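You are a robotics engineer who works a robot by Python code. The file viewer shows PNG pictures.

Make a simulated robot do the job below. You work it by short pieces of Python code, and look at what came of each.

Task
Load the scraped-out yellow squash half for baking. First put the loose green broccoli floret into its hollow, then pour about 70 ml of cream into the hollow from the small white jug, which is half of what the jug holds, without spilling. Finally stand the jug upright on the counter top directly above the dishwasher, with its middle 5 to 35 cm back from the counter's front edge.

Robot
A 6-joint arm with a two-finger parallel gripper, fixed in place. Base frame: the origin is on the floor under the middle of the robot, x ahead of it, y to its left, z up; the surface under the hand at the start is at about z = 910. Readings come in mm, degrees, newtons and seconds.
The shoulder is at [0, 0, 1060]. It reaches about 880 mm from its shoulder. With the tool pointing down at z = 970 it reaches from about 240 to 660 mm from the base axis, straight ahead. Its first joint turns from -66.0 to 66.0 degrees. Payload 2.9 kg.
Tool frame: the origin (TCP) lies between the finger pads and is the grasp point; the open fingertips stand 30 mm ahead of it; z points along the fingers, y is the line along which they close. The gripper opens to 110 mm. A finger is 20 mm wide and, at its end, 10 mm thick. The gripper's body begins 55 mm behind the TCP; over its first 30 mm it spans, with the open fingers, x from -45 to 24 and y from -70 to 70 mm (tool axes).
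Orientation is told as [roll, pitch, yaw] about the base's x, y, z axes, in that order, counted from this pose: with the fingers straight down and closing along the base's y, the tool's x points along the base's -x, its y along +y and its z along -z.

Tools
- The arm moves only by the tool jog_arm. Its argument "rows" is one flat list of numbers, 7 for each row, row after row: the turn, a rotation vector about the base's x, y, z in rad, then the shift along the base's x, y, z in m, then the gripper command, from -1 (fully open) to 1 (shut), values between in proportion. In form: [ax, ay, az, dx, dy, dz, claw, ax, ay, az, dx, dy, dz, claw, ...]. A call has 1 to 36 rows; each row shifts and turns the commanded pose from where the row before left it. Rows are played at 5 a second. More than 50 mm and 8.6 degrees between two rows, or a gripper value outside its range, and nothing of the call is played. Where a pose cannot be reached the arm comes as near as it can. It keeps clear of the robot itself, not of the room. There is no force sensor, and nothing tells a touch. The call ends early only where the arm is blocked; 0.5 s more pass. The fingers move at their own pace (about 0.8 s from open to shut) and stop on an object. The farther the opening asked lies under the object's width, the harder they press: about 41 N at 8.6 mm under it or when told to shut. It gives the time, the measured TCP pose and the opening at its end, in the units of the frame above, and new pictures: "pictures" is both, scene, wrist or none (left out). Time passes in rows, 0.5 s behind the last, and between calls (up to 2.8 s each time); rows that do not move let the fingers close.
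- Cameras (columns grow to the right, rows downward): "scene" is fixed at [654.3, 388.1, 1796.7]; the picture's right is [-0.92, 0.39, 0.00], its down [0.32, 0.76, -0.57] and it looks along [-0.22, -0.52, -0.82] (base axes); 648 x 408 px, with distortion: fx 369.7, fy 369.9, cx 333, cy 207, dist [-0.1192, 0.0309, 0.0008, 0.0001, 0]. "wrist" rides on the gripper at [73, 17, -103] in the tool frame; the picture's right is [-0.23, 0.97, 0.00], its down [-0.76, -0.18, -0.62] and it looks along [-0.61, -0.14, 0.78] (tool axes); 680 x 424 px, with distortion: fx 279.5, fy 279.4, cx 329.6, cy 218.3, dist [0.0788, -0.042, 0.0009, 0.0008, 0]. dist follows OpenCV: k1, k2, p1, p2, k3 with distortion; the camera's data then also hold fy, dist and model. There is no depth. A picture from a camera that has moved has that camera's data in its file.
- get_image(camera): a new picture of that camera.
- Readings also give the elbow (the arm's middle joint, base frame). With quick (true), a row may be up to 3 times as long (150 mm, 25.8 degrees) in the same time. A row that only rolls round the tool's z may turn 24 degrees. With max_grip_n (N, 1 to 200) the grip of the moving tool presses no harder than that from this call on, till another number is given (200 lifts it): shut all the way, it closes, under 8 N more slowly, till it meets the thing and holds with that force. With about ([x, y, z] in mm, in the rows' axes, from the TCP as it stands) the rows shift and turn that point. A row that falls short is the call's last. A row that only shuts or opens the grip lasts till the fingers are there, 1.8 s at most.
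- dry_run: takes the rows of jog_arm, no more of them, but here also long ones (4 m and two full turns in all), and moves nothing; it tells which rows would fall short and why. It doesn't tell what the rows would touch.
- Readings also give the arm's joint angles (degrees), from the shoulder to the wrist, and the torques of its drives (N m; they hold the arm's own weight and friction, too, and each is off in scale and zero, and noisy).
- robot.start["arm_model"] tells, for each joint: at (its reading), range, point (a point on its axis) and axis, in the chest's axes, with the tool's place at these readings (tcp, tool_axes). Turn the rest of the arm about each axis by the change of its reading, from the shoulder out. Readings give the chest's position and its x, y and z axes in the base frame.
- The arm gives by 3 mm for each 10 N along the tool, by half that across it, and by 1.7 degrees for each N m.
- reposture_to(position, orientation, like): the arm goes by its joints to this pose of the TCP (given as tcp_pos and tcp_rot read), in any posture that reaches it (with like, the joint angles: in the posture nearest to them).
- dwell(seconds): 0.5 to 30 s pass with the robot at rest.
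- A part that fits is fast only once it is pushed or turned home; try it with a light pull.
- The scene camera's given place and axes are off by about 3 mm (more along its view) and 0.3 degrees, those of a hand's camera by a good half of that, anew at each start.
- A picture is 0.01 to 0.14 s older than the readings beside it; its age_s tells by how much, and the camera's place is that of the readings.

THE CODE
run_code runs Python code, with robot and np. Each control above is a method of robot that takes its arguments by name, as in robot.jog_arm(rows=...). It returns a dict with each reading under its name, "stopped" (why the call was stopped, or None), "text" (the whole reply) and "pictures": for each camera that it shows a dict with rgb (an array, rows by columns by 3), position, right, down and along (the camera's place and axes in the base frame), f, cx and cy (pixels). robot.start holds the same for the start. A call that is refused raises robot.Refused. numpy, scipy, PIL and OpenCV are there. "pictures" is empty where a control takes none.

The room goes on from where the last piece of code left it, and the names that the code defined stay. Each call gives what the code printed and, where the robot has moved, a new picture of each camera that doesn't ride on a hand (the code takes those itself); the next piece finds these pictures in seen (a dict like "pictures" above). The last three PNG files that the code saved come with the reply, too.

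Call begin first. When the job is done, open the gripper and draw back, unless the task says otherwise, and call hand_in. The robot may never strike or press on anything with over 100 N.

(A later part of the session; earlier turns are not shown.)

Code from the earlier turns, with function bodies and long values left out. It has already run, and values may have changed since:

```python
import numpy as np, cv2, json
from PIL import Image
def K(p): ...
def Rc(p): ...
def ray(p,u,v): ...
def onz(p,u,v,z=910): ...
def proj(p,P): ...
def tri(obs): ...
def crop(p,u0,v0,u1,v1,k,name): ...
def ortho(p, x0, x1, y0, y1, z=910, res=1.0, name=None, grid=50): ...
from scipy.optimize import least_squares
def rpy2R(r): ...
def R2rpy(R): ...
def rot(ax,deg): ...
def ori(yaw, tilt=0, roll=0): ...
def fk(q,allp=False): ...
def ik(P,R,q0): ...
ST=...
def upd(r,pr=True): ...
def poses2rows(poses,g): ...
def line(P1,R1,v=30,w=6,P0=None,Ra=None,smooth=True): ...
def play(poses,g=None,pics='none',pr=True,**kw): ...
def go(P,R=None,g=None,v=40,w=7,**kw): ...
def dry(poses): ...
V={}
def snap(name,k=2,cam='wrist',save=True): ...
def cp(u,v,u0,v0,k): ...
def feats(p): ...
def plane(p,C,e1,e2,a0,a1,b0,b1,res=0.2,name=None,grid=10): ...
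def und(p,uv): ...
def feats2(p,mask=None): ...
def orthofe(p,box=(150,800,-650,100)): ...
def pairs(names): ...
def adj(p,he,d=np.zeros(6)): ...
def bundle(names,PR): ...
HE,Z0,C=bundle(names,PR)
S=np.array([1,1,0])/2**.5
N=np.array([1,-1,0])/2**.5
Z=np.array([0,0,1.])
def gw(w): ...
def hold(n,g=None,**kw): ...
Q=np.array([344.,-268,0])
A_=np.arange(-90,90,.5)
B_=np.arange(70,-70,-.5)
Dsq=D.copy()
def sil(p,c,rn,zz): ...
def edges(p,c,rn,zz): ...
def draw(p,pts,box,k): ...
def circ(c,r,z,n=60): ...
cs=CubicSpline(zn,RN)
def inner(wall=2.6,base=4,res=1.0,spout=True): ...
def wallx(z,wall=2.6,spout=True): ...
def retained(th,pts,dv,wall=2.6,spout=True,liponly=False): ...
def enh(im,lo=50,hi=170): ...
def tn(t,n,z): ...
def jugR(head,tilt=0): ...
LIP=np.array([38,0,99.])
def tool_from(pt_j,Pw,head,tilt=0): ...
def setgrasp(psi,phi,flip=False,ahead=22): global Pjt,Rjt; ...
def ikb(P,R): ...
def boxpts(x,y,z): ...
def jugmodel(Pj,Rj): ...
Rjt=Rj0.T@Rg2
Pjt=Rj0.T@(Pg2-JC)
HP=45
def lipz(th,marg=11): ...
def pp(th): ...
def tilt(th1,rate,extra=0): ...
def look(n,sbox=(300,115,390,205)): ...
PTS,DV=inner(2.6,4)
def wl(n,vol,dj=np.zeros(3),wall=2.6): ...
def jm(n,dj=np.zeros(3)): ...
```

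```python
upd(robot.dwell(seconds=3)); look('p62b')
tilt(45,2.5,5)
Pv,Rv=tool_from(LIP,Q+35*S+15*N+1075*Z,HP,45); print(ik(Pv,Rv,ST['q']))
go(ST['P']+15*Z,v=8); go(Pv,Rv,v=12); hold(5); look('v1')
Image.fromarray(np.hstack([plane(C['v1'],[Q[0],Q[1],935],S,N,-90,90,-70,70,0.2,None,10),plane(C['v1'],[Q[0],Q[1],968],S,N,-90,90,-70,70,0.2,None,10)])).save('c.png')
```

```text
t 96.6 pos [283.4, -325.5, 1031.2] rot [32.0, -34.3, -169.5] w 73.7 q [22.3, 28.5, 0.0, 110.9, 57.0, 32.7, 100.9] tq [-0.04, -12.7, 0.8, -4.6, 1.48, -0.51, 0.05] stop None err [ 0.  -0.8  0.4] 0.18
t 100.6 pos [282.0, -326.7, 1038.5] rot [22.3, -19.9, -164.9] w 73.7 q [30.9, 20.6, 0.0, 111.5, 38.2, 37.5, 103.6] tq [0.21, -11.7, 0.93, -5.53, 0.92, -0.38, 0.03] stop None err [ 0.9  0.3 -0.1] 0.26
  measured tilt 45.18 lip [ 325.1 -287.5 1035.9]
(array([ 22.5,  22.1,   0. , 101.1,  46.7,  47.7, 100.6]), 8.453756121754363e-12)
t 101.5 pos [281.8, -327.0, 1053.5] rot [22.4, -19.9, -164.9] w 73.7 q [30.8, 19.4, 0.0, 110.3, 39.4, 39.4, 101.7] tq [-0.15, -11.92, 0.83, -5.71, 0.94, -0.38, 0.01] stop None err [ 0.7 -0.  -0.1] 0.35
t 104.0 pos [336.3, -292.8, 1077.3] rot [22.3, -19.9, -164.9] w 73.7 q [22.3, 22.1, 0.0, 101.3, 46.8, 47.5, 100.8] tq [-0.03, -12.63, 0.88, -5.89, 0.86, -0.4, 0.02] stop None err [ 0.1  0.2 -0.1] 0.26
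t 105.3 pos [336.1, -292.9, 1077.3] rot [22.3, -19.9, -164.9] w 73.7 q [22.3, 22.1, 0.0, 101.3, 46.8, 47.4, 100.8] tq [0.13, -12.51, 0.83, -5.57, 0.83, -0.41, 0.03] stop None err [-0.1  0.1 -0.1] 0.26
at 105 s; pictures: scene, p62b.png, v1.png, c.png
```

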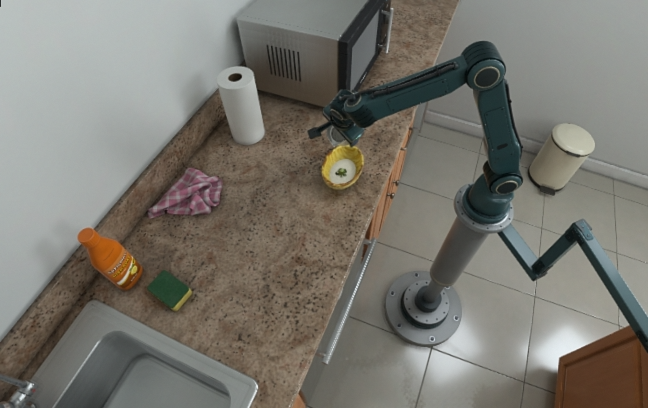

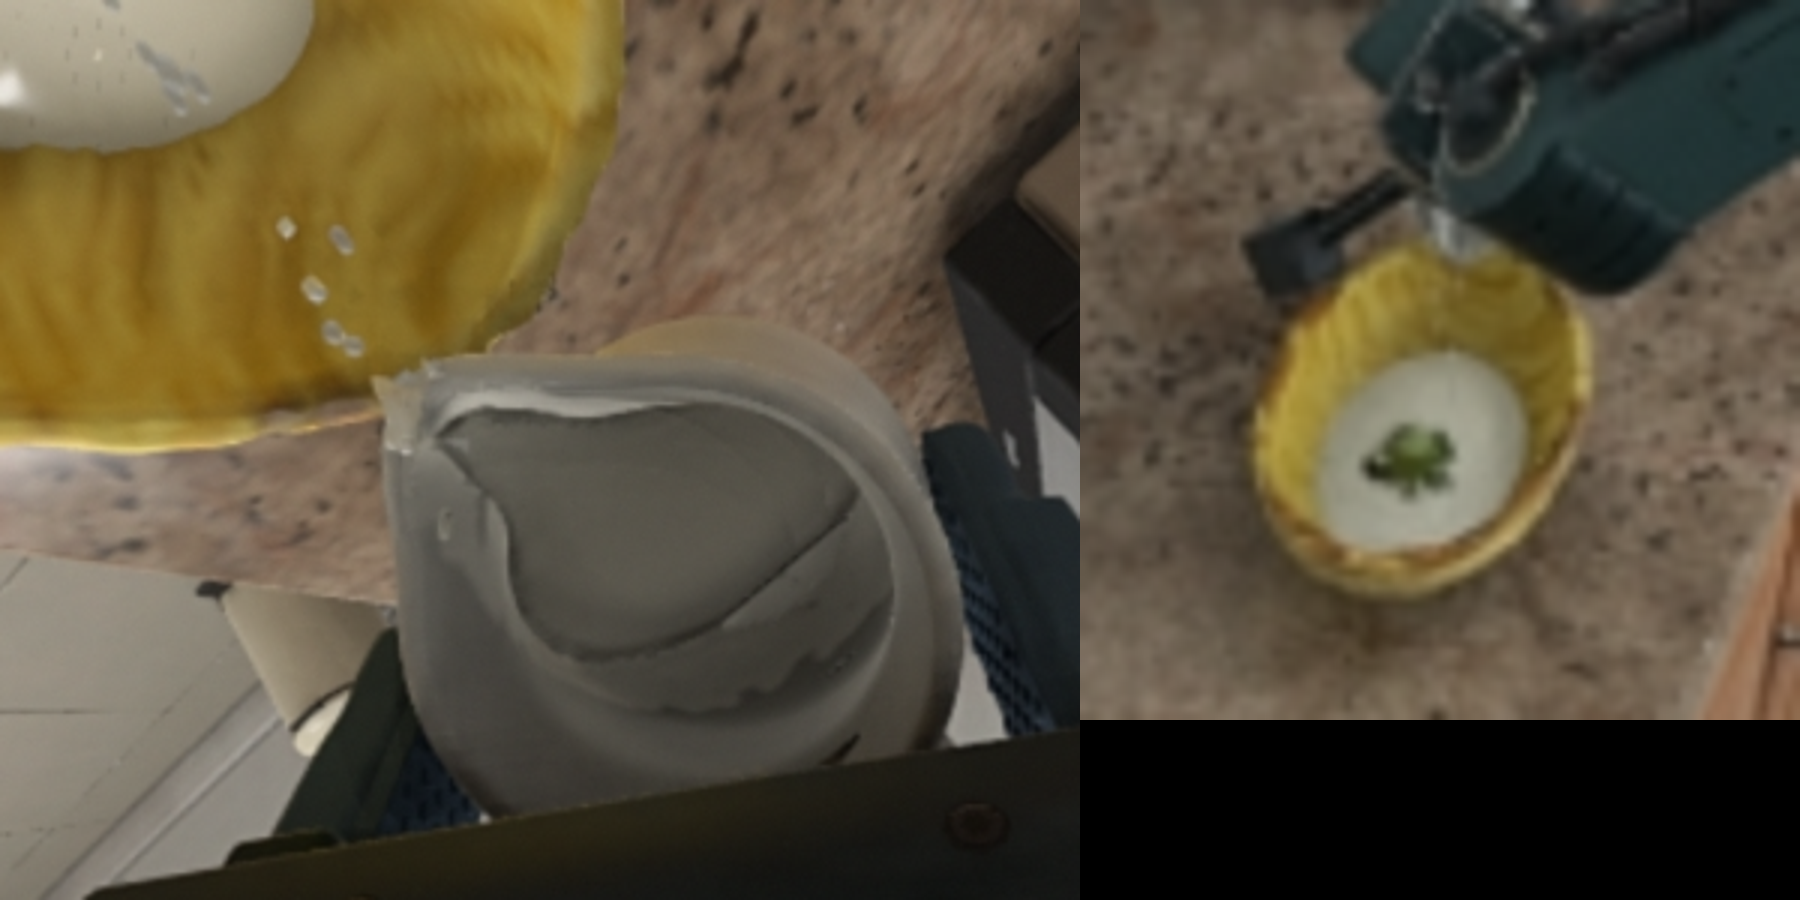

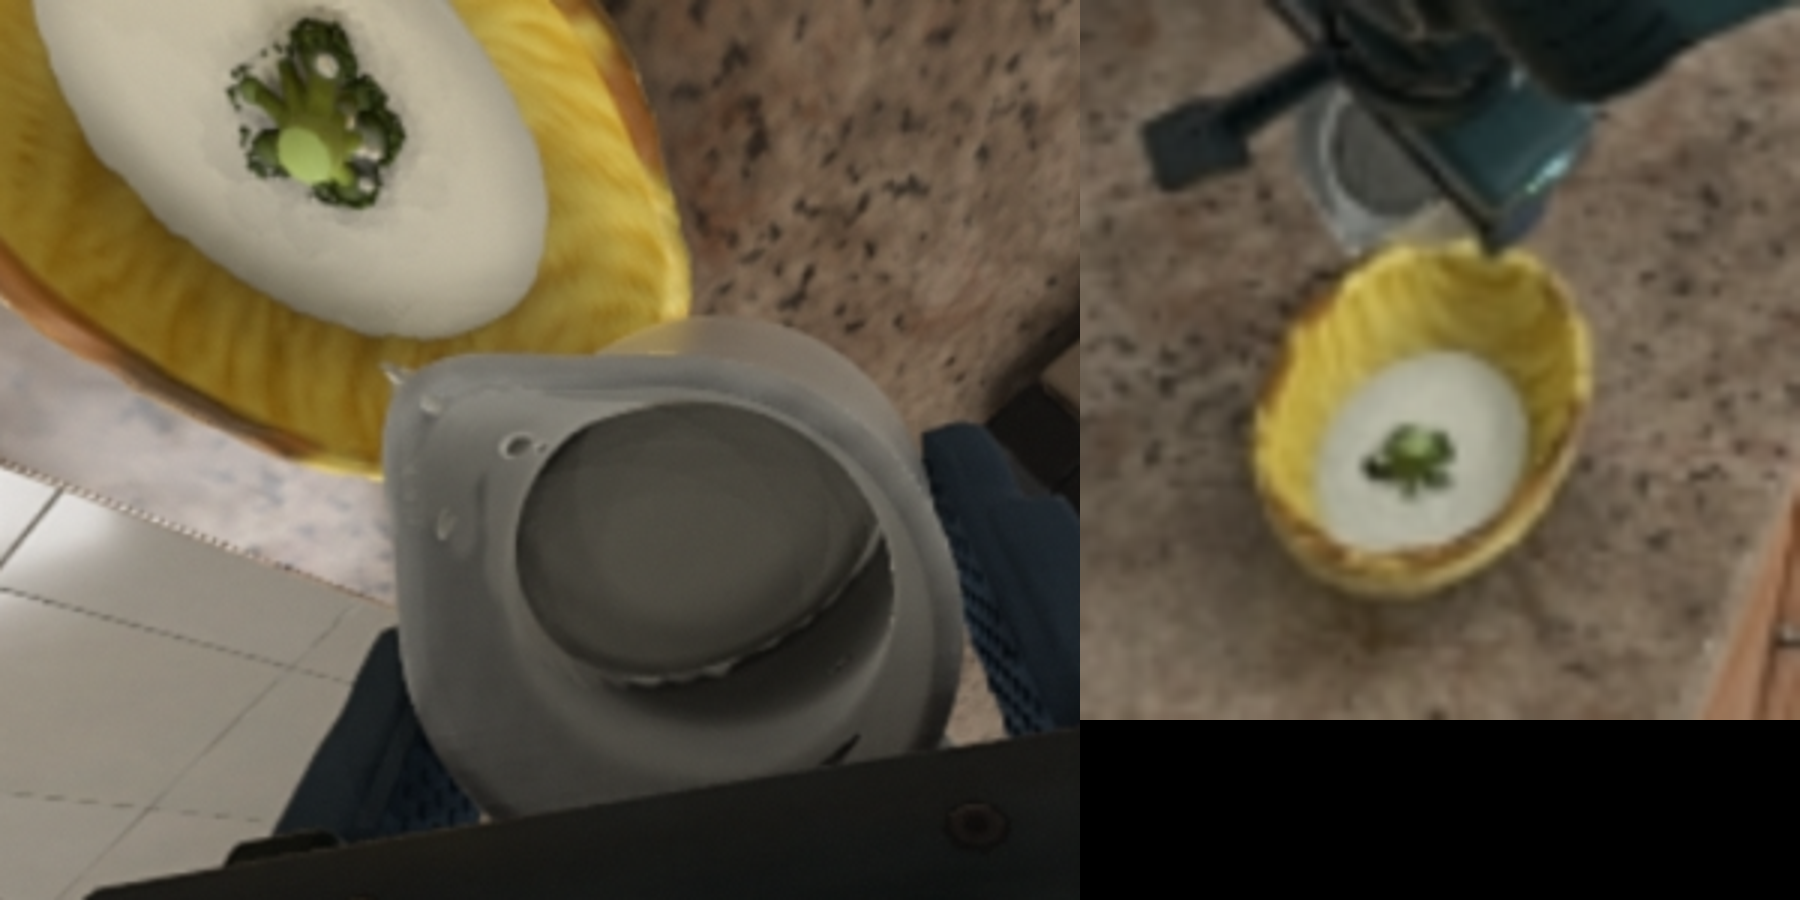

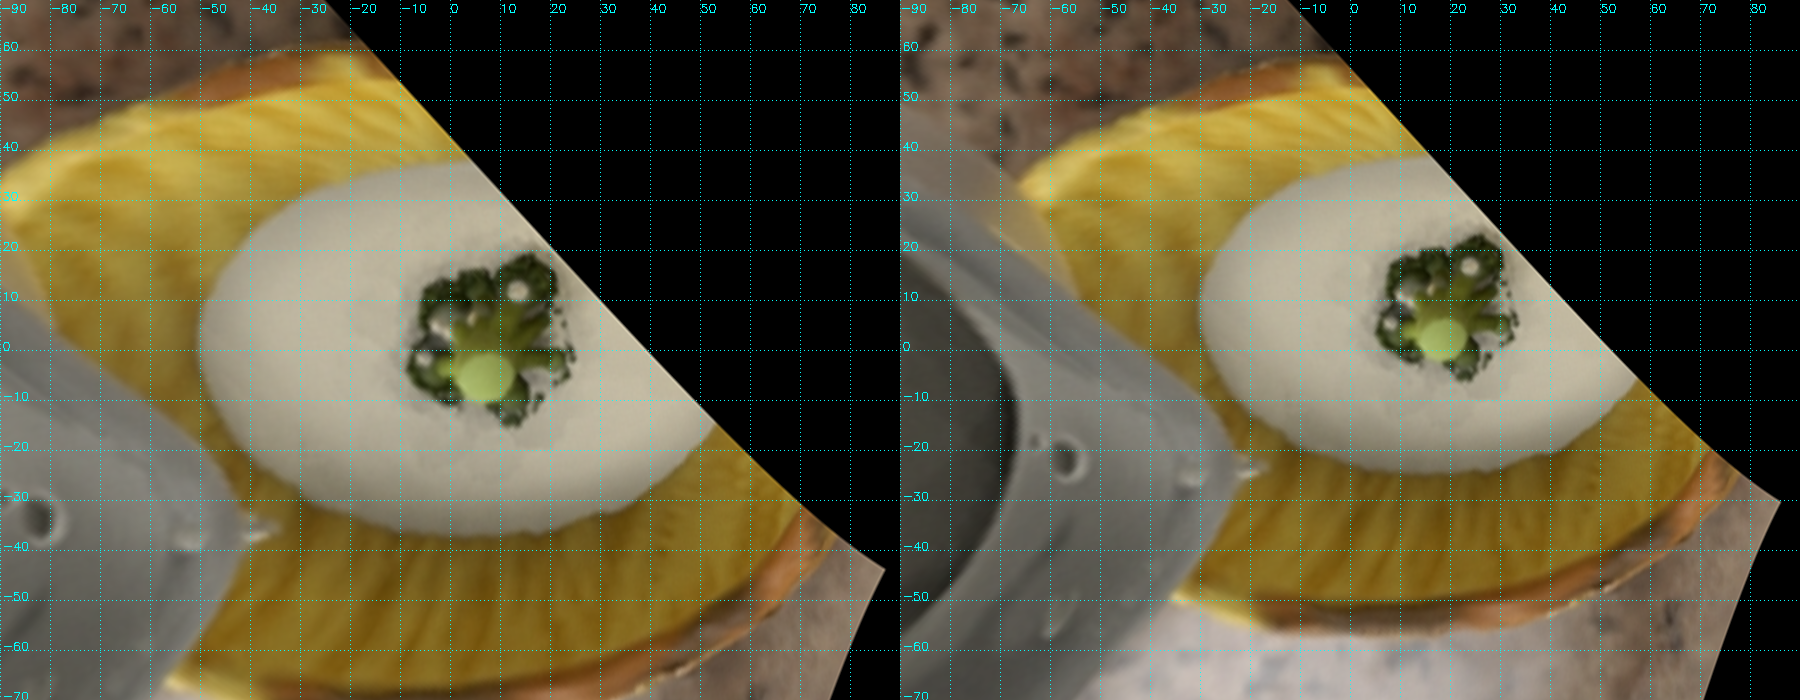

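```python
AA,BB=np.meshgrid(A_,B_)
m=((AA-2)/62)**2+(BB/43)**2<1
def sqm(x,a,b): # z0, s0, n0, A, B, H, p, q
    r=np.clip(np.sqrt(((a-x[1])/x[3])**2+((b-x[2])/x[4])**2),0,.9999); return x[0]+x[5]*(1-(1-r**x[6])**(1/x[7]))
mm=m&(Dsq<Z0+36)
s=least_squares(lambda x:np.r_[(sqm(x,AA[mm],BB[mm])-Dsq[mm])[::7],(x[3]-76)*3,(x[4]-52)*3,(x[0]+x[5]-968)*3],[919.5,1,0,76,52,48,2.4,2.],loss='soft_l1'); XS=s.x; print(XS,np.median(abs(s.fun)))
Zs=sqm(XS,AA,BB)
for lv in range(929,943):
    w=Zs<lv; print(lv,'semi',np.ptp(AA[w])/2,np.ptp(BB[w])/2,'vol',round((lv-Zs[w]).sum()*.25/1000,1))
def pool(n):
    p=C[n]; im=p['rgb'].astype('f4'); msk=((im[...,2]/(im[...,0]+1))>0.62)&(im[...,0]>70)
    c0=proj(p,Q-25*S+936*Z)[0].astype(int); nl,lab=cv2.connectedComponents(cv2.morphologyEx(msk.astype('u1'),cv2.MORPH_OPEN,np.ones((3,3))))
    ct=max(cv2.findContours((lab==lab[c0[1],c0[0]]).astype('u1'),cv2.RETR_EXTERNAL,cv2.CHAIN_APPROX_NONE)[0],key=len)[:,0]
    ct=ct[ct[:,1]>2]; d=und(p,ct)@Rc(p); lv=935.
    for it in range(6):
        X=p['position']+d*((lv-p['position'][2])/d[:,2])[:,None]; a=(X-Q)@S;b=(X-Q)@N
        e=least_squares(lambda x:(np.hypot((a-x[0])/x[2],(b-x[1])/x[3])-1)*45,[2,0,55,38],loss='cauchy',f_scale=.7).x; e[2:]+=0.35
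        lvs=np.arange(925,950,.1); ar=np.array([(Zs<l).sum()*.25 for l in lvs]); lv=np.interp(np.pi*e[2]*e[3],ar,lvs)
    print(n,'ellipse',e,'level',round(lv,1),'vol incl floret',round((lv-Zs[Zs<lv]).sum()*.25/1000,1)); return e,lv
pool('v1')
DJ=np.array([1.5,-0.8,0.5])
Image.fromarray(np.hstack([enh(draw(C[n],jm(n,DJ)[:1]+[(wl(n,v,DJ),col) for v,col in vs],(205,90,425,290),4),30,150) for n,vs in(('p50',[(140,(255,255,0)),(125,(255,0,255))]),('v1',[(105,(255,255,0)),(90,(255,0,255)),(75,(0,255,255))]))])).save('c.png')
```

```text
[919.1  -0.2   0.6  78.2  54.8  48.6   2.9   1.3] 0.48877950829387373
929 semi 49.25 34.25 vol 31.7
930 semi 50.75 35.5 vol 37.2
931 semi 52.25 36.5 vol 43.1
932 semi 53.75 37.5 vol 49.3
933 semi 54.75 38.5 vol 55.8
934 semi 56.25 39.25 vol 62.7
935 semi 57.25 40.0 vol 69.8
936 semi 58.5 41.0 vol 77.2
937 semi 59.5 41.5 vol 85.0
938 semi 60.75 42.5 vol 93.0
939 semi 61.75 43.0 vol 101.2
940 semi 62.5 43.75 vol 109.8
941 semi 63.5 44.5 vol 118.6
942 semi 64.25 45.0 vol 127.6
v1 ellipse [ 3.1  0.1 54.7 38. ] level 932.5 vol incl floret 52.4
at 105 s; pictures: c.png
```

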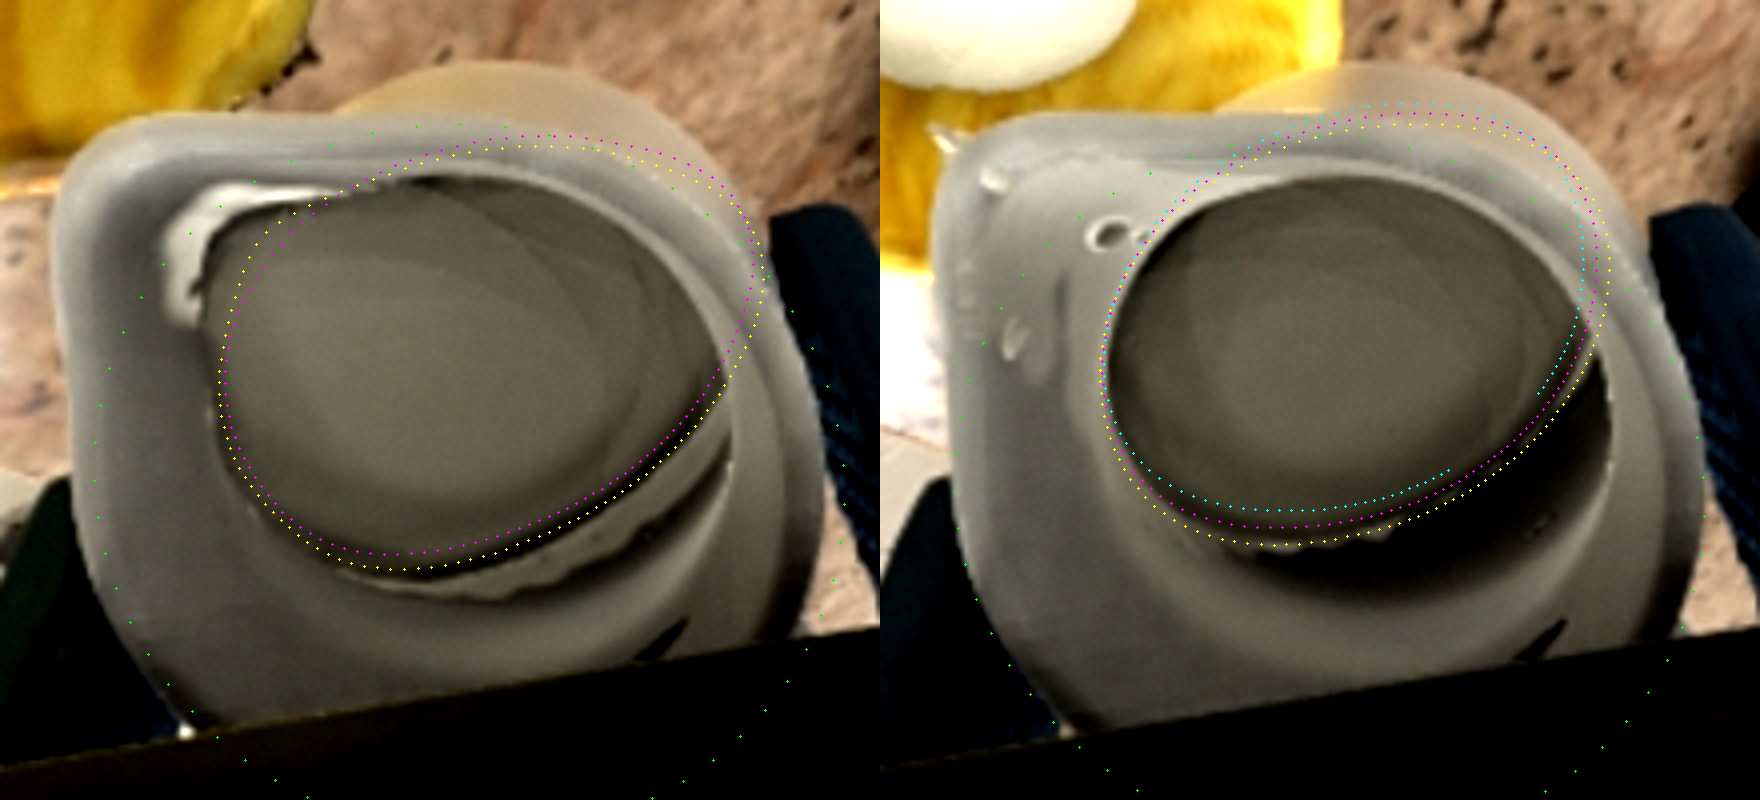

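```python
P45,R45=pp(45); go(P45+15*Z,R45,v=12); go(P45,R45,v=8)
tilt(59,2.0); tilt(66.8,0.6,8); look('p67')
upd(robot.dwell(seconds=5)); look('p67b')
tilt(45,2.5,8)
go(ST['P']+15*Z,v=8); go(Pv,Rv,v=12); hold(5); look('v2'); pool('v2')
```

```text
t 107.8 pos [280.9, -326.4, 1053.5] rot [22.4, -19.9, -164.9] w 73.7 q [30.7, 19.4, 0.0, 110.3, 39.4, 39.4, 101.7] tq [0.57, -11.49, 0.81, -5.83, 0.89, -0.41, -0.02] stop None err [-0.2  0.6 -0.1] 0.35
t 108.9 pos [280.8, -328.4, 1039.3] rot [22.4, -19.9, -164.9] w 73.7 q [31.0, 20.7, 0.0, 111.6, 38.1, 37.3, 103.5] tq [0.42, -11.76, 0.86, -5.19, 0.84, -0.43, 0.07] stop None err [-0.3 -1.4  0.7] 0.35
t 111.7 pos [283.1, -325.4, 1030.9] rot [30.3, -32.0, -168.3] w 73.7 q [23.6, 27.1, 0.0, 111.2, 54.0, 33.3, 101.4] tq [-0.16, -12.18, 0.68, -4.81, 1.46, -0.48, -0.02] stop None err [ 0.4 -0.1 -0.8] 0.29
  measured tilt 59.24 lip [ 324.4 -287.8 1014.2]
t 117.6 pos [284.4, -323.0, 1030.3] rot [35.8, -38.6, -171.5] w 73.6 q [20.2, 31.2, 0.0, 110.4, 62.4, 31.5, 100.1] tq [0.15, -13.0, 0.76, -4.21, 1.59, -0.51, 0.05] stop None err [-0.2  0.4  0.6] 0.46
  measured tilt 67.22 lip [ 323.7 -287.4 1006. ]
t 123.9 pos [284.4, -323.0, 1030.3] rot [35.8, -38.6, -171.5] w 73.6 q [20.2, 31.2, 0.0, 110.4, 62.4, 31.5, 100.1] tq [0.23, -12.8, 0.88, -4.2, 1.57, -0.48, 0.01] stop None err [-0.2  0.4  0.6] 0.46
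t 129.9 pos [281.3, -326.7, 1039.6] rot [22.3, -20.3, -164.9] w 73.6 q [30.8, 20.8, 0.0, 111.4, 38.6, 37.6, 103.2] tq [0.14, -11.85, 0.65, -5.49, 0.89, -0.38, 0.04] stop None err [0.2 0.3 1. ] 0.53
  measured tilt 45.53 lip [ 324.4 -287.5 1036.6]
t 130.9 pos [281.4, -327.6, 1054.0] rot [22.3, -20.3, -164.9] w 73.6 q [30.6, 19.5, 0.0, 110.0, 39.9, 39.7, 101.2] tq [-0.14, -11.46, 0.75, -5.35, 0.96, -0.44, 0.01] stop None err [ 0.3 -0.6  0.4] 0.53
t 133.1 pos [337.2, -293.2, 1078.3] rot [22.3, -20.3, -164.9] w 73.6 q [22.1, 22.3, 0.0, 100.9, 47.6, 47.8, 100.1] tq [0.0, -12.71, 0.79, -5.87, 0.88, -0.34, -0.01] stop None err [ 1.  -0.2  0.9] 0.53
t 134.2 pos [337.1, -293.2, 1078.2] rot [22.3, -20.3, -164.9] w 73.6 q [22.2, 22.3, 0.0, 100.9, 47.5, 47.7, 100.1] tq [0.03, -12.51, 0.74, -5.6, 0.82, -0.43, 0.02] stop None err [ 0.9 -0.2  0.8] 0.53
v2 ellipse [1.1e+08 2.3e+04 1.1e+08 3.0e+06] level 949.9 vol incl floret 207.2
at 134 s; pictures: scene, p67.png, p67b.png, v2.png
```

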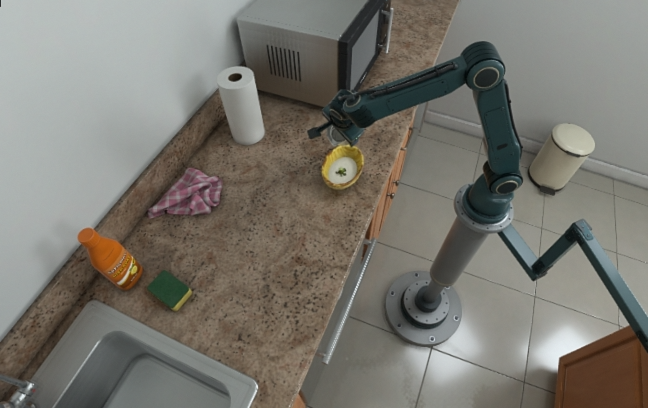

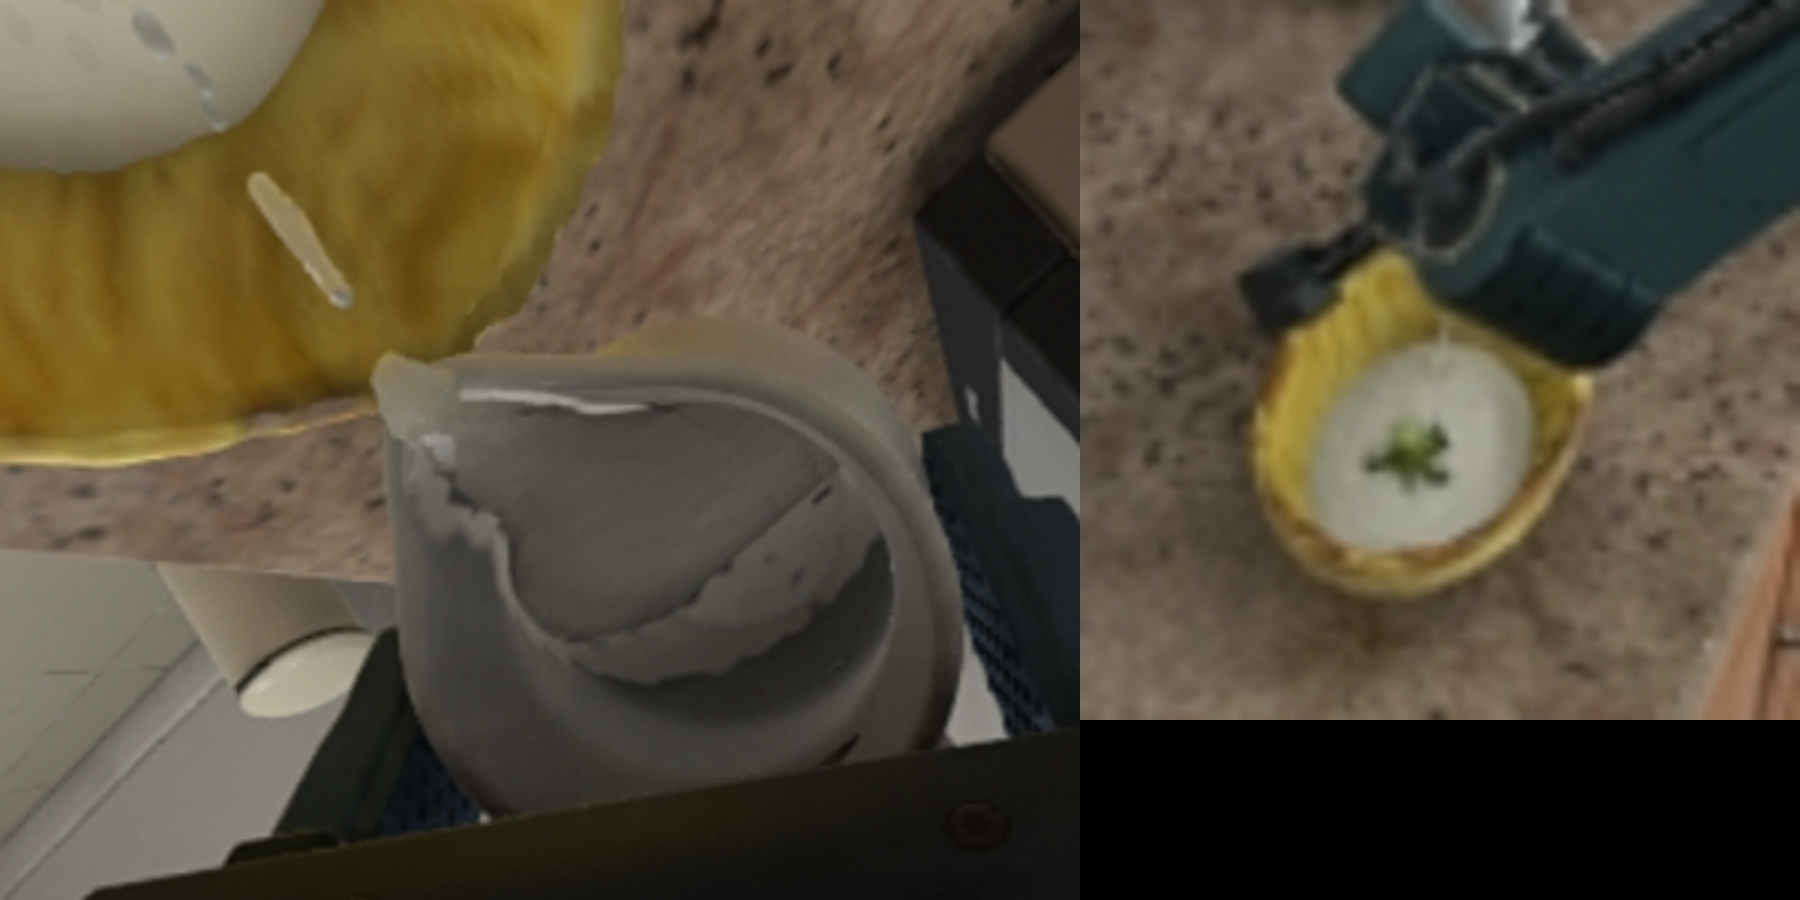

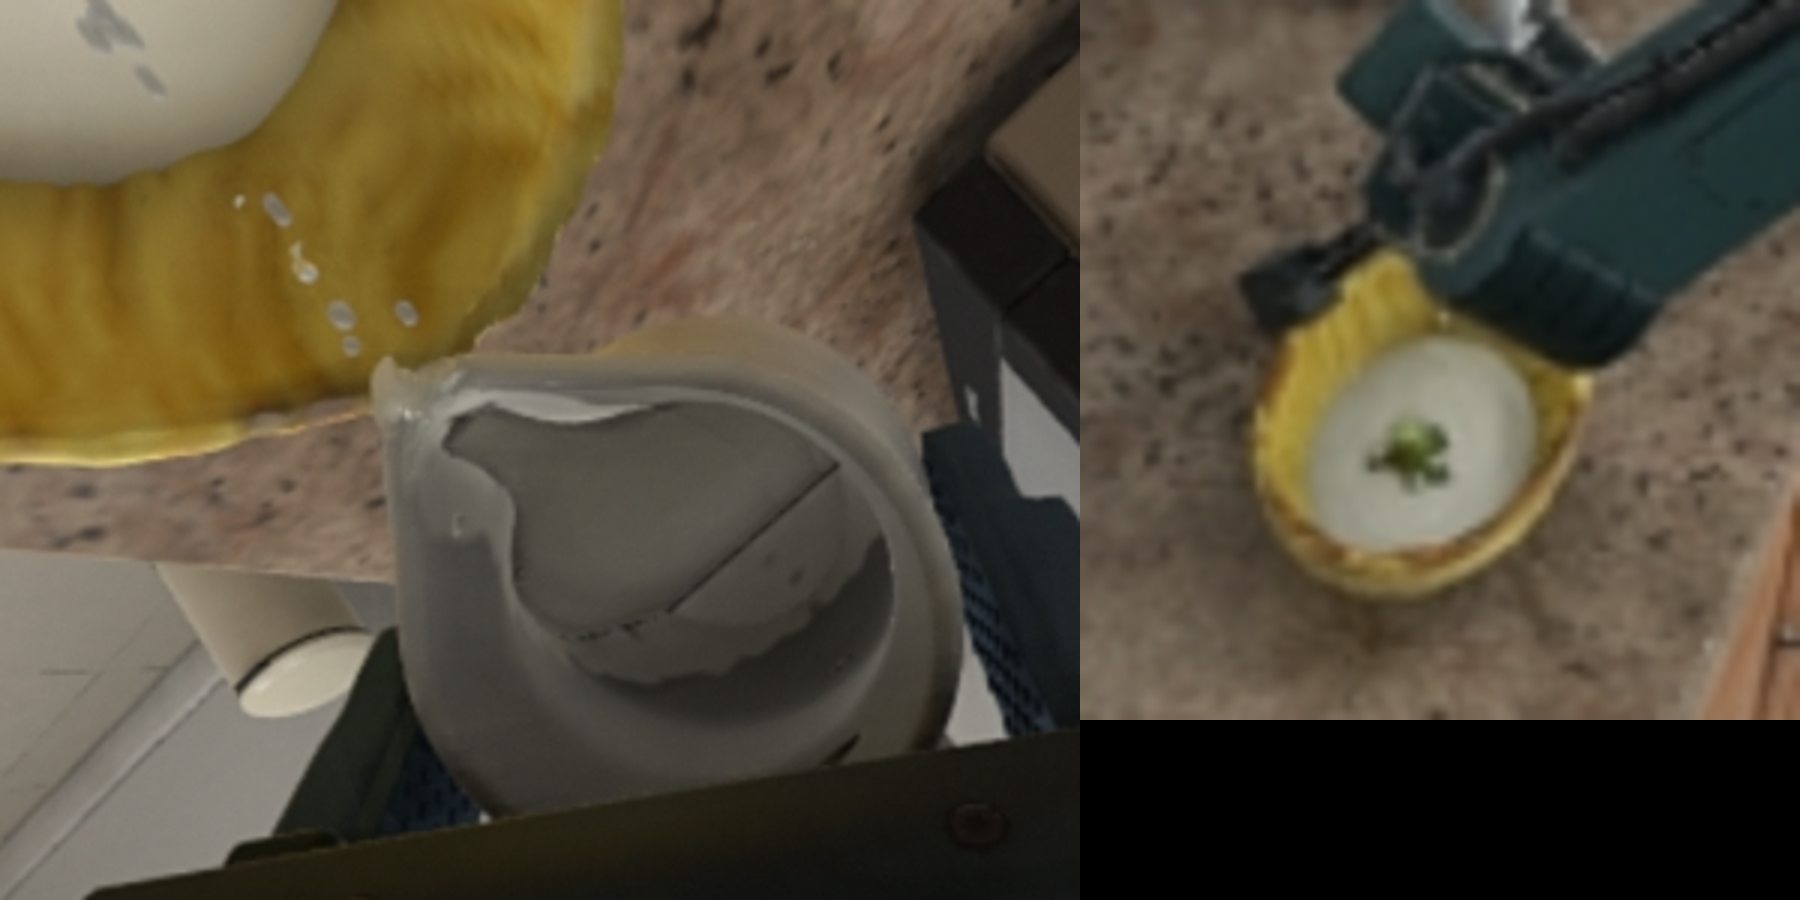

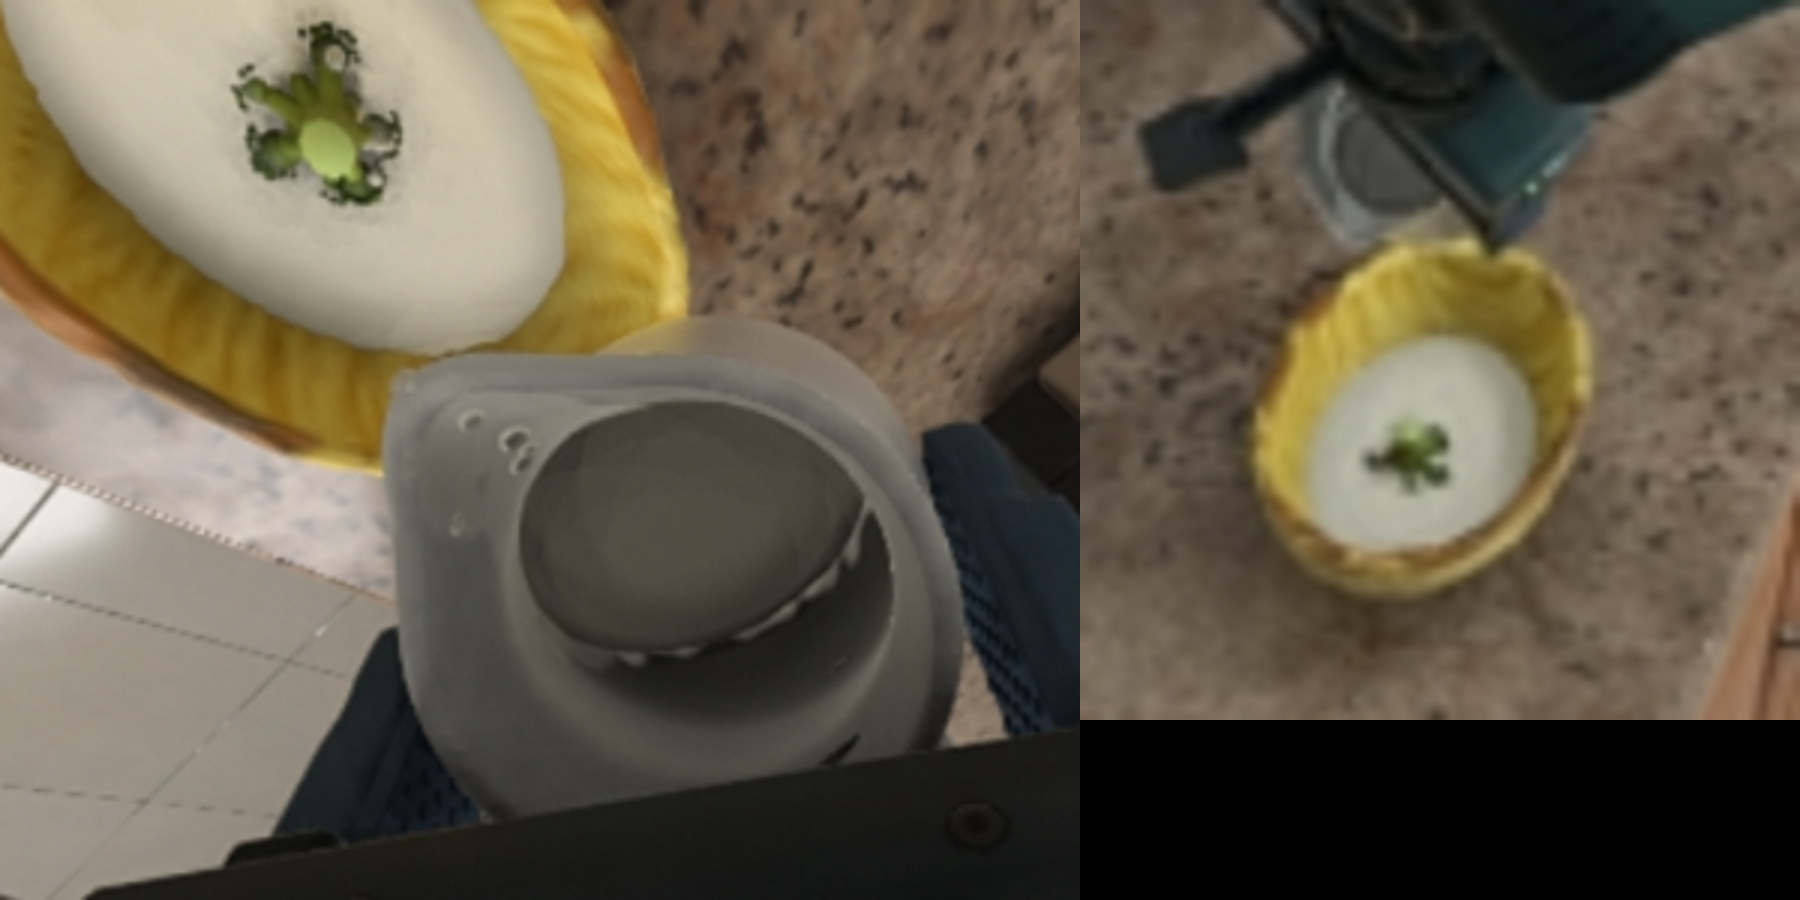

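```python
def pool(n,vmax=999):
    p=C[n]; im=p['rgb'].astype('f4'); msk=((im[...,2]/(im[...,0]+1))>0.62)&(im[...,0]>70); msk[vmax:]=False
    c0=proj(p,Q-25*S+936*Z)[0].astype(int); nl,lab=cv2.connectedComponents(cv2.morphologyEx(msk.astype('u1'),cv2.MORPH_OPEN,np.ones((3,3))))
    ct=max(cv2.findContours((lab==lab[c0[1],c0[0]]).astype('u1'),cv2.RETR_EXTERNAL,cv2.CHAIN_APPROX_NONE)[0],key=len)[:,0]
    ct=ct[(ct[:,1]>2)&(ct[:,1]<vmax-2)]; d=und(p,ct)@Rc(p); lv=935.
    lvs=np.arange(925,950,.1); ar=np.array([(Zs<l).sum()*.25 for l in lvs])
    for it in range(6):
        X=p['position']+d*((lv-p['position'][2])/d[:,2])[:,None]; a=(X-Q)@S;b=(X-Q)@N
        e=least_squares(lambda x:(np.hypot((a-x[0])/x[2],(b-x[1])/x[3])-1)*45,[2,0,55,38],loss='cauchy',f_scale=.7,bounds=([-15,-15,30,20],[15,15,80,55])).x; e[2:]+=0.35
        lv=np.interp(np.pi*e[2]*e[3],ar,lvs)
    print(n,'ellipse',e,'level',round(lv,1),'vol incl floret',round((lv-Zs[Zs<lv]).sum()*.25/1000,1)); return e,lv
pool('v1',115);pool('v2',115)
Image.fromarray(np.hstack([enh(draw(C[n],jm(n,DJ)[:1]+[(wl(n,v,DJ),col) for v,col in vs],(205,90,425,290),4),30,150) for n,vs in(('v2',[(85,(255,255,0)),(70,(255,0,255)),(55,(0,255,255))]),('p67b',[(85,(255,255,0)),(70,(255,0,255)),(55,(0,255,255))]))])).save('c.png')
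```

```text
v1 ellipse [ 3.1  0.1 54.7 38. ] level 932.5 vol incl floret 52.4
v2 ellipse [ 2.4 -0.1 59.9 41.4] level 936.7 vol incl floret 82.9
at 134 s; pictures: c.png
```

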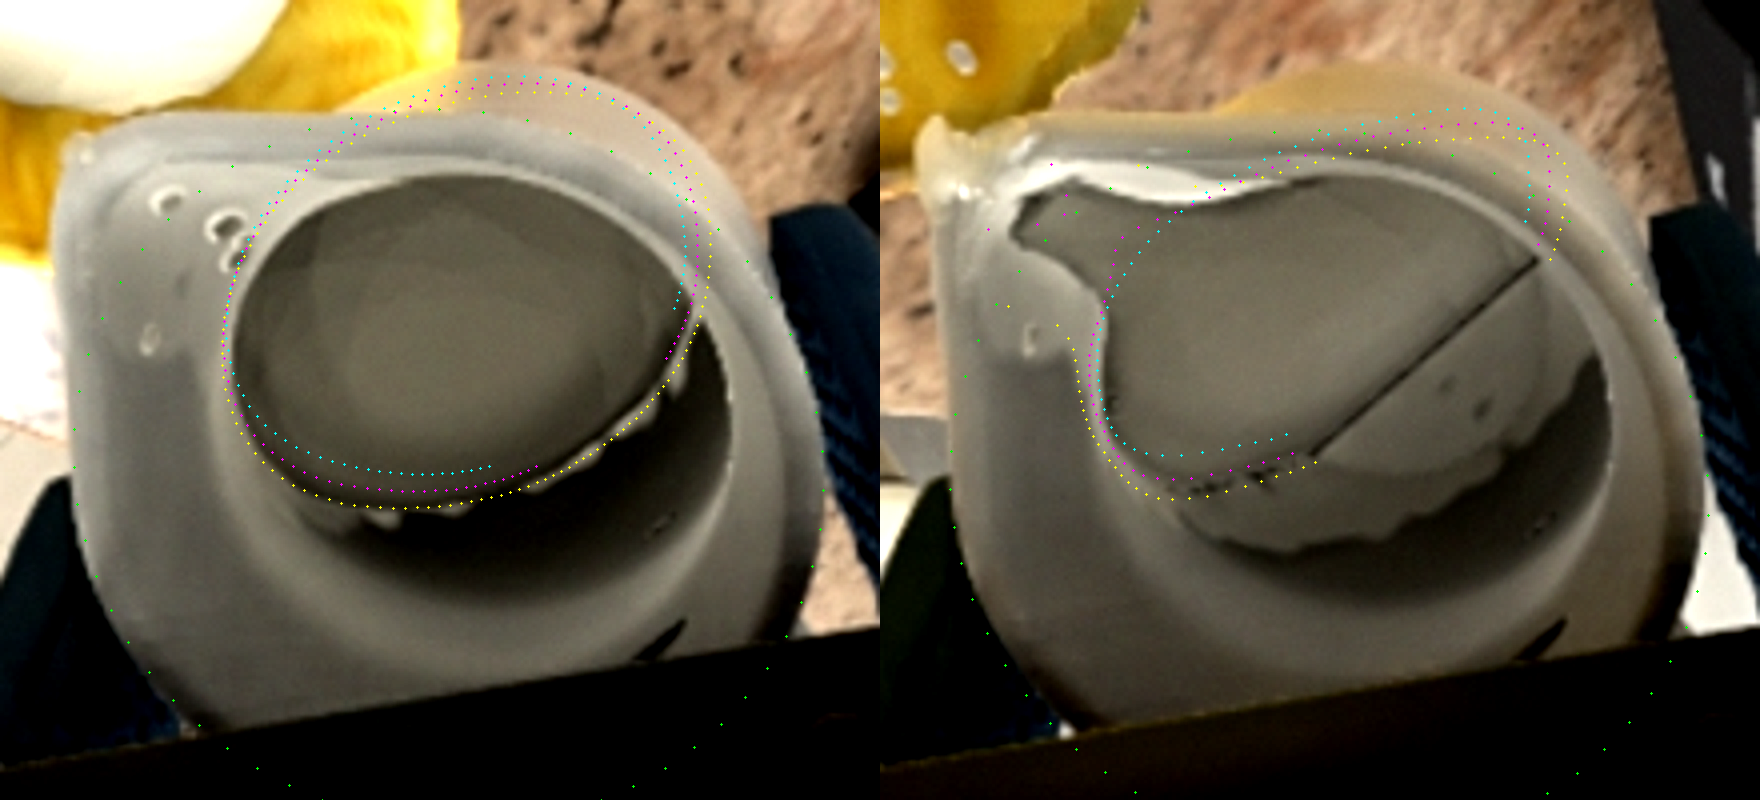

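```python
Lp=Q+25*S+5*N+1100*Z
go(*tool_from(LIP,Lp,HP,45),v=10)
n=18; play([tool_from(LIP,Lp,HP,45*(1+np.cos(np.pi*i/n))/2) for i in range(1,n+1)]); upd(robot.dwell(seconds=2))
T=tn(335,480,Z0); HT=75
Pt,Rt_=tool_from(np.zeros(3),T,HT); print(T,Pt,ik(Pt,Rt_,ST['q']))
Pa=np.array([Pt[0],Pt[1],ST['P'][2]])
poses=line(Pa,Rt_,20,3); dry(poses[::2]+[(Pt,Rt_),(Pt-100*Rt_[:,2],Rt_)])
play(poses); go(Pt+15*Z,v=12); look('t1',(240,170,400,330))
```

```text
t 135.7 pos [321.3, -293.0, 1102.4] rot [22.3, -20.3, -164.9] w 73.6 q [22.7, 19.2, 0.0, 100.8, 50.1, 49.7, 96.1] tq [-0.19, -11.54, 0.69, -6.05, 0.82, -0.41, 0.0] stop None err [-0.8  0.  -0. ] 0.53
t 139.5 pos [333.6, -281.7, 1060.3] rot [0.2, 19.3, -164.9] w 73.6 q [51.6, 16.7, 0.0, 108.4, -24.8, 44.1, 132.5] tq [-0.18, -11.19, 0.82, -6.09, -0.42, -0.31, 0.05] stop None err [ 0.7  0.5 -0.3] 0.43
t 141.5 pos [333.6, -281.8, 1060.3] rot [0.4, 19.1, -165.0] w 73.6 q [51.5, 16.7, 0.0, 108.4, -24.7, 44.1, 132.5] tq [0.28, -11.54, 0.77, -5.95, -0.52, -0.33, -0.01] stop None err [ 0.7  0.4 -0.3] 0.73
[ 576.3 -102.5  912.2] [ 572.3 -106.5  971.8] (array([ 19.2,  43.6,   0. ,  79.9, -25.3,  44.7, 135.4]), 7.516232617368565e-13)
every row is in reach
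t 146.7 pos [572.8, -105.6, 1059.8] rot [0.2, 19.4, -134.9] w 73.6 q [19.6, 38.5, 0.0, 72.1, -32.5, 56.4, 144.5] tq [-0.18, -17.07, 0.78, -6.8, -0.42, -0.41, 0.05] stop None err [ 0.5  0.9 -0.8] 0.34
t 149.1 pos [572.6, -104.7, 987.2] rot [0.3, 19.4, -134.9] w 73.6 q [18.9, 42.4, 0.0, 79.0, -25.5, 46.7, 136.5] tq [0.06, -17.46, 0.84, -6.2, -0.4, -0.35, 0.01] stop None err [0.3 1.8 0.4] 0.39
at 149 s; pictures: scene, t1.png
```

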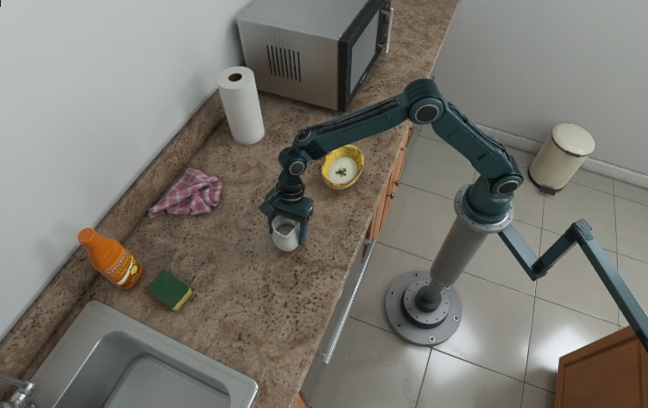

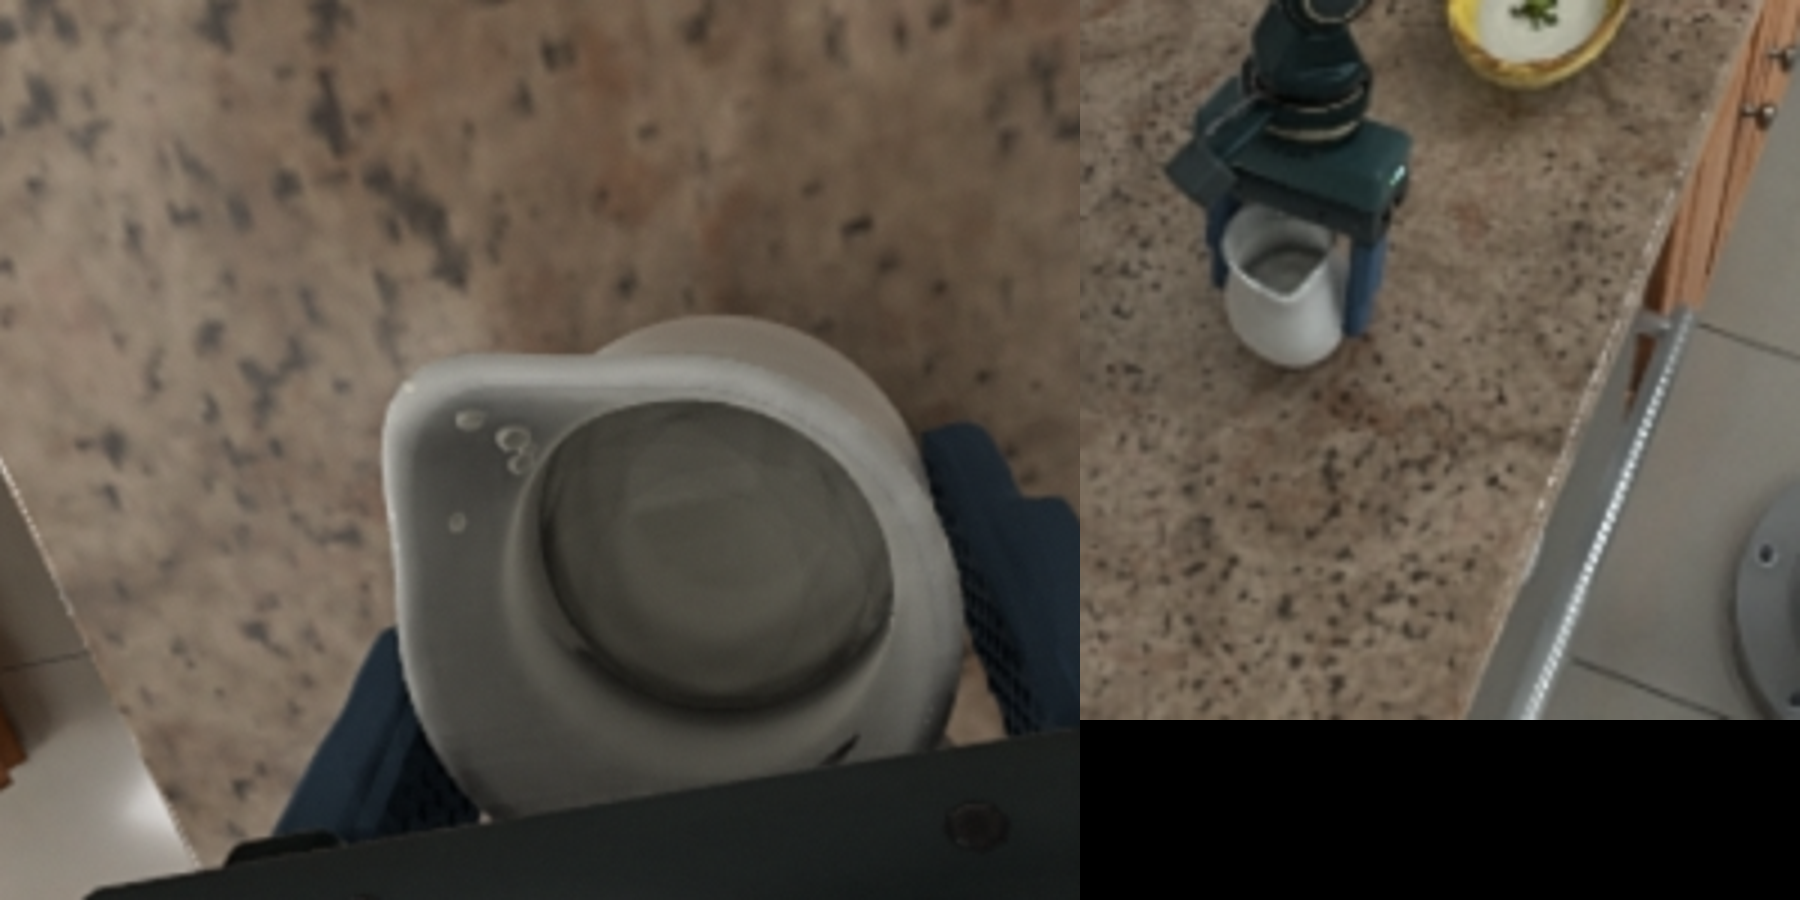

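```python
go(Pt+3*Z,v=4); hold(2)
go(Pt-0.5*Z,v=1.5); hold(2)
go(Pt-1.8*Z,v=1); hold(2)
```

```text
t 150.3 pos [572.9, -106.1, 974.3] rot [0.2, 19.4, -134.9] w 73.6 q [18.9, 43.2, 0.0, 79.9, -24.8, 45.2, 135.6] tq [0.13, -17.8, 0.76, -6.08, -0.42, -0.42, -0.02] stop None err [ 0.6  0.4 -0.5] 0.34
t 150.7 pos [572.9, -106.1, 974.6] rot [0.2, 19.4, -134.9] w 73.6 q [18.9, 43.2, 0.0, 79.9, -24.8, 45.2, 135.6] tq [0.04, -17.51, 0.67, -6.19, -0.53, -0.32, 0.02] stop None err [ 0.6  0.4 -0.2] 0.34
t 151.6 pos [572.3, -105.8, 971.5] rot [0.2, 19.4, -134.9] w 73.6 q [18.8, 43.5, 0.0, 80.0, -24.6, 44.9, 135.4] tq [-0.16, -17.22, 0.79, -5.92, -0.48, -0.42, -0.01] stop None err [-0.   0.7  0.2] 0.34
t 152.1 pos [572.3, -105.7, 971.5] rot [0.2, 19.4, -134.9] w 73.6 q [18.8, 43.5, 0.0, 80.0, -24.6, 44.9, 135.4] tq [0.03, -17.63, 0.81, -6.17, -0.52, -0.34, 0.03] stop None err [-0.   0.8  0.2] 0.34
t 152.8 pos [572.4, -105.8, 971.3] rot [0.3, 19.4, -134.9] w 73.6 q [18.9, 43.5, 0.0, 80.0, -24.6, 44.8, 135.3] tq [0.04, -16.46, 0.78, -5.63, -0.54, -0.4, 0.05] stop None err [0.1 0.7 1.3] 0.39
t 153.3 pos [572.4, -105.8, 971.3] rot [0.3, 19.5, -134.9] w 73.6 q [18.9, 43.5, 0.0, 80.0, -24.7, 44.8, 135.3] tq [0.01, -16.33, 0.77, -5.43, -0.43, -0.27, 0.02] stop None err [0.1 0.7 1.3] 0.32
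at 153 s; pictures: scene
```

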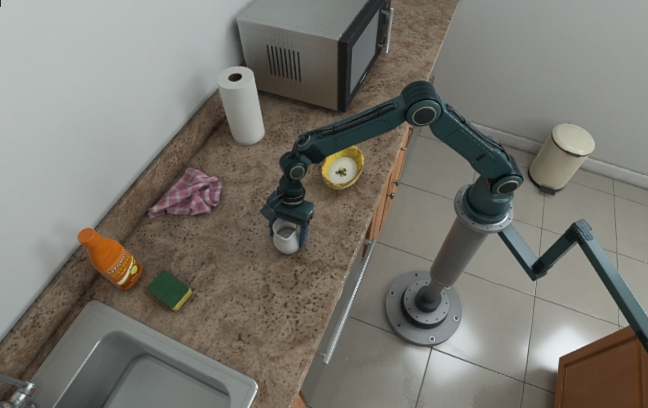

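```python
hold(3,g=gw(82)); hold(4,g=-1.0)
go(ST['P']-110*ST['R'][:,2],v=14); snap('f1',save=False); C['f1']=adj(V['f1'],HE)
go((470,-190,1160),ori(-80,0)); go((372,-305,1135),ori(-45,-15)); snap('f2'); C['f2']=adj(V['f2'],HE); pool('f2')
Image.fromarray(draw(C['f1'],jugmodel(T,jugR(HT)),(0,0,680,424),2)).save('c.png')
```

```text
t 154.3 pos [572.6, -107.0, 970.7] rot [0.3, 19.5, -134.9] w 81.7 q [18.9, 43.6, 0.0, 80.1, -24.6, 44.6, 135.3] tq [0.09, -15.51, 0.8, -5.41, -0.33, -0.16, 0.0] stop None err [ 0.3 -0.5  0.7] 0.32
t 155.7 pos [572.6, -107.1, 970.6] rot [0.3, 19.5, -134.9] w 109.9 q [18.9, 43.6, 0.0, 80.1, -24.6, 44.6, 135.3] tq [0.05, -15.43, 0.76, -5.25, -0.36, -0.19, 0.02] stop None err [ 0.3 -0.6  0.6] 0.32
t 158.7 pos [545.5, -132.3, 1073.4] rot [0.3, 19.5, -134.9] w 109.9 q [23.4, 35.3, 0.0, 75.4, -34.3, 57.0, 142.5] tq [0.11, -13.98, 0.82, -5.83, -0.37, -0.16, 0.07] stop None err [-0.6  0.4 -0.2] 0.32
t 161.9 pos [470.3, -190.0, 1159.6] rot [0.0, -0.1, -80.2] w 109.9 q [21.9, 27.0, 0.0, 70.5, 0.7, 82.3, 57.6] tq [-0.4, -13.34, 0.72, -5.82, 0.05, 0.1, -0.01] stop None err [ 0.3  0.  -0.4] 0.22
t 163.4 pos [423.8, -242.8, 1149.5] rot [-1.2, 6.2, -64.5] w 109.9 q [35.0, 29.7, 0.0, 68.8, -38.8, 86.7, 68.1] tq [0.13, -12.83, 0.82, -5.56, -0.12, 0.21, 0.04] stop None err [51.8 62.2 14.5] 21.21
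f2 ellipse [-0.4  0.3 59.2 41. ] level 936.1 vol incl floret 78.2
at 163 s; pictures: scene, f2.png, c.png
```

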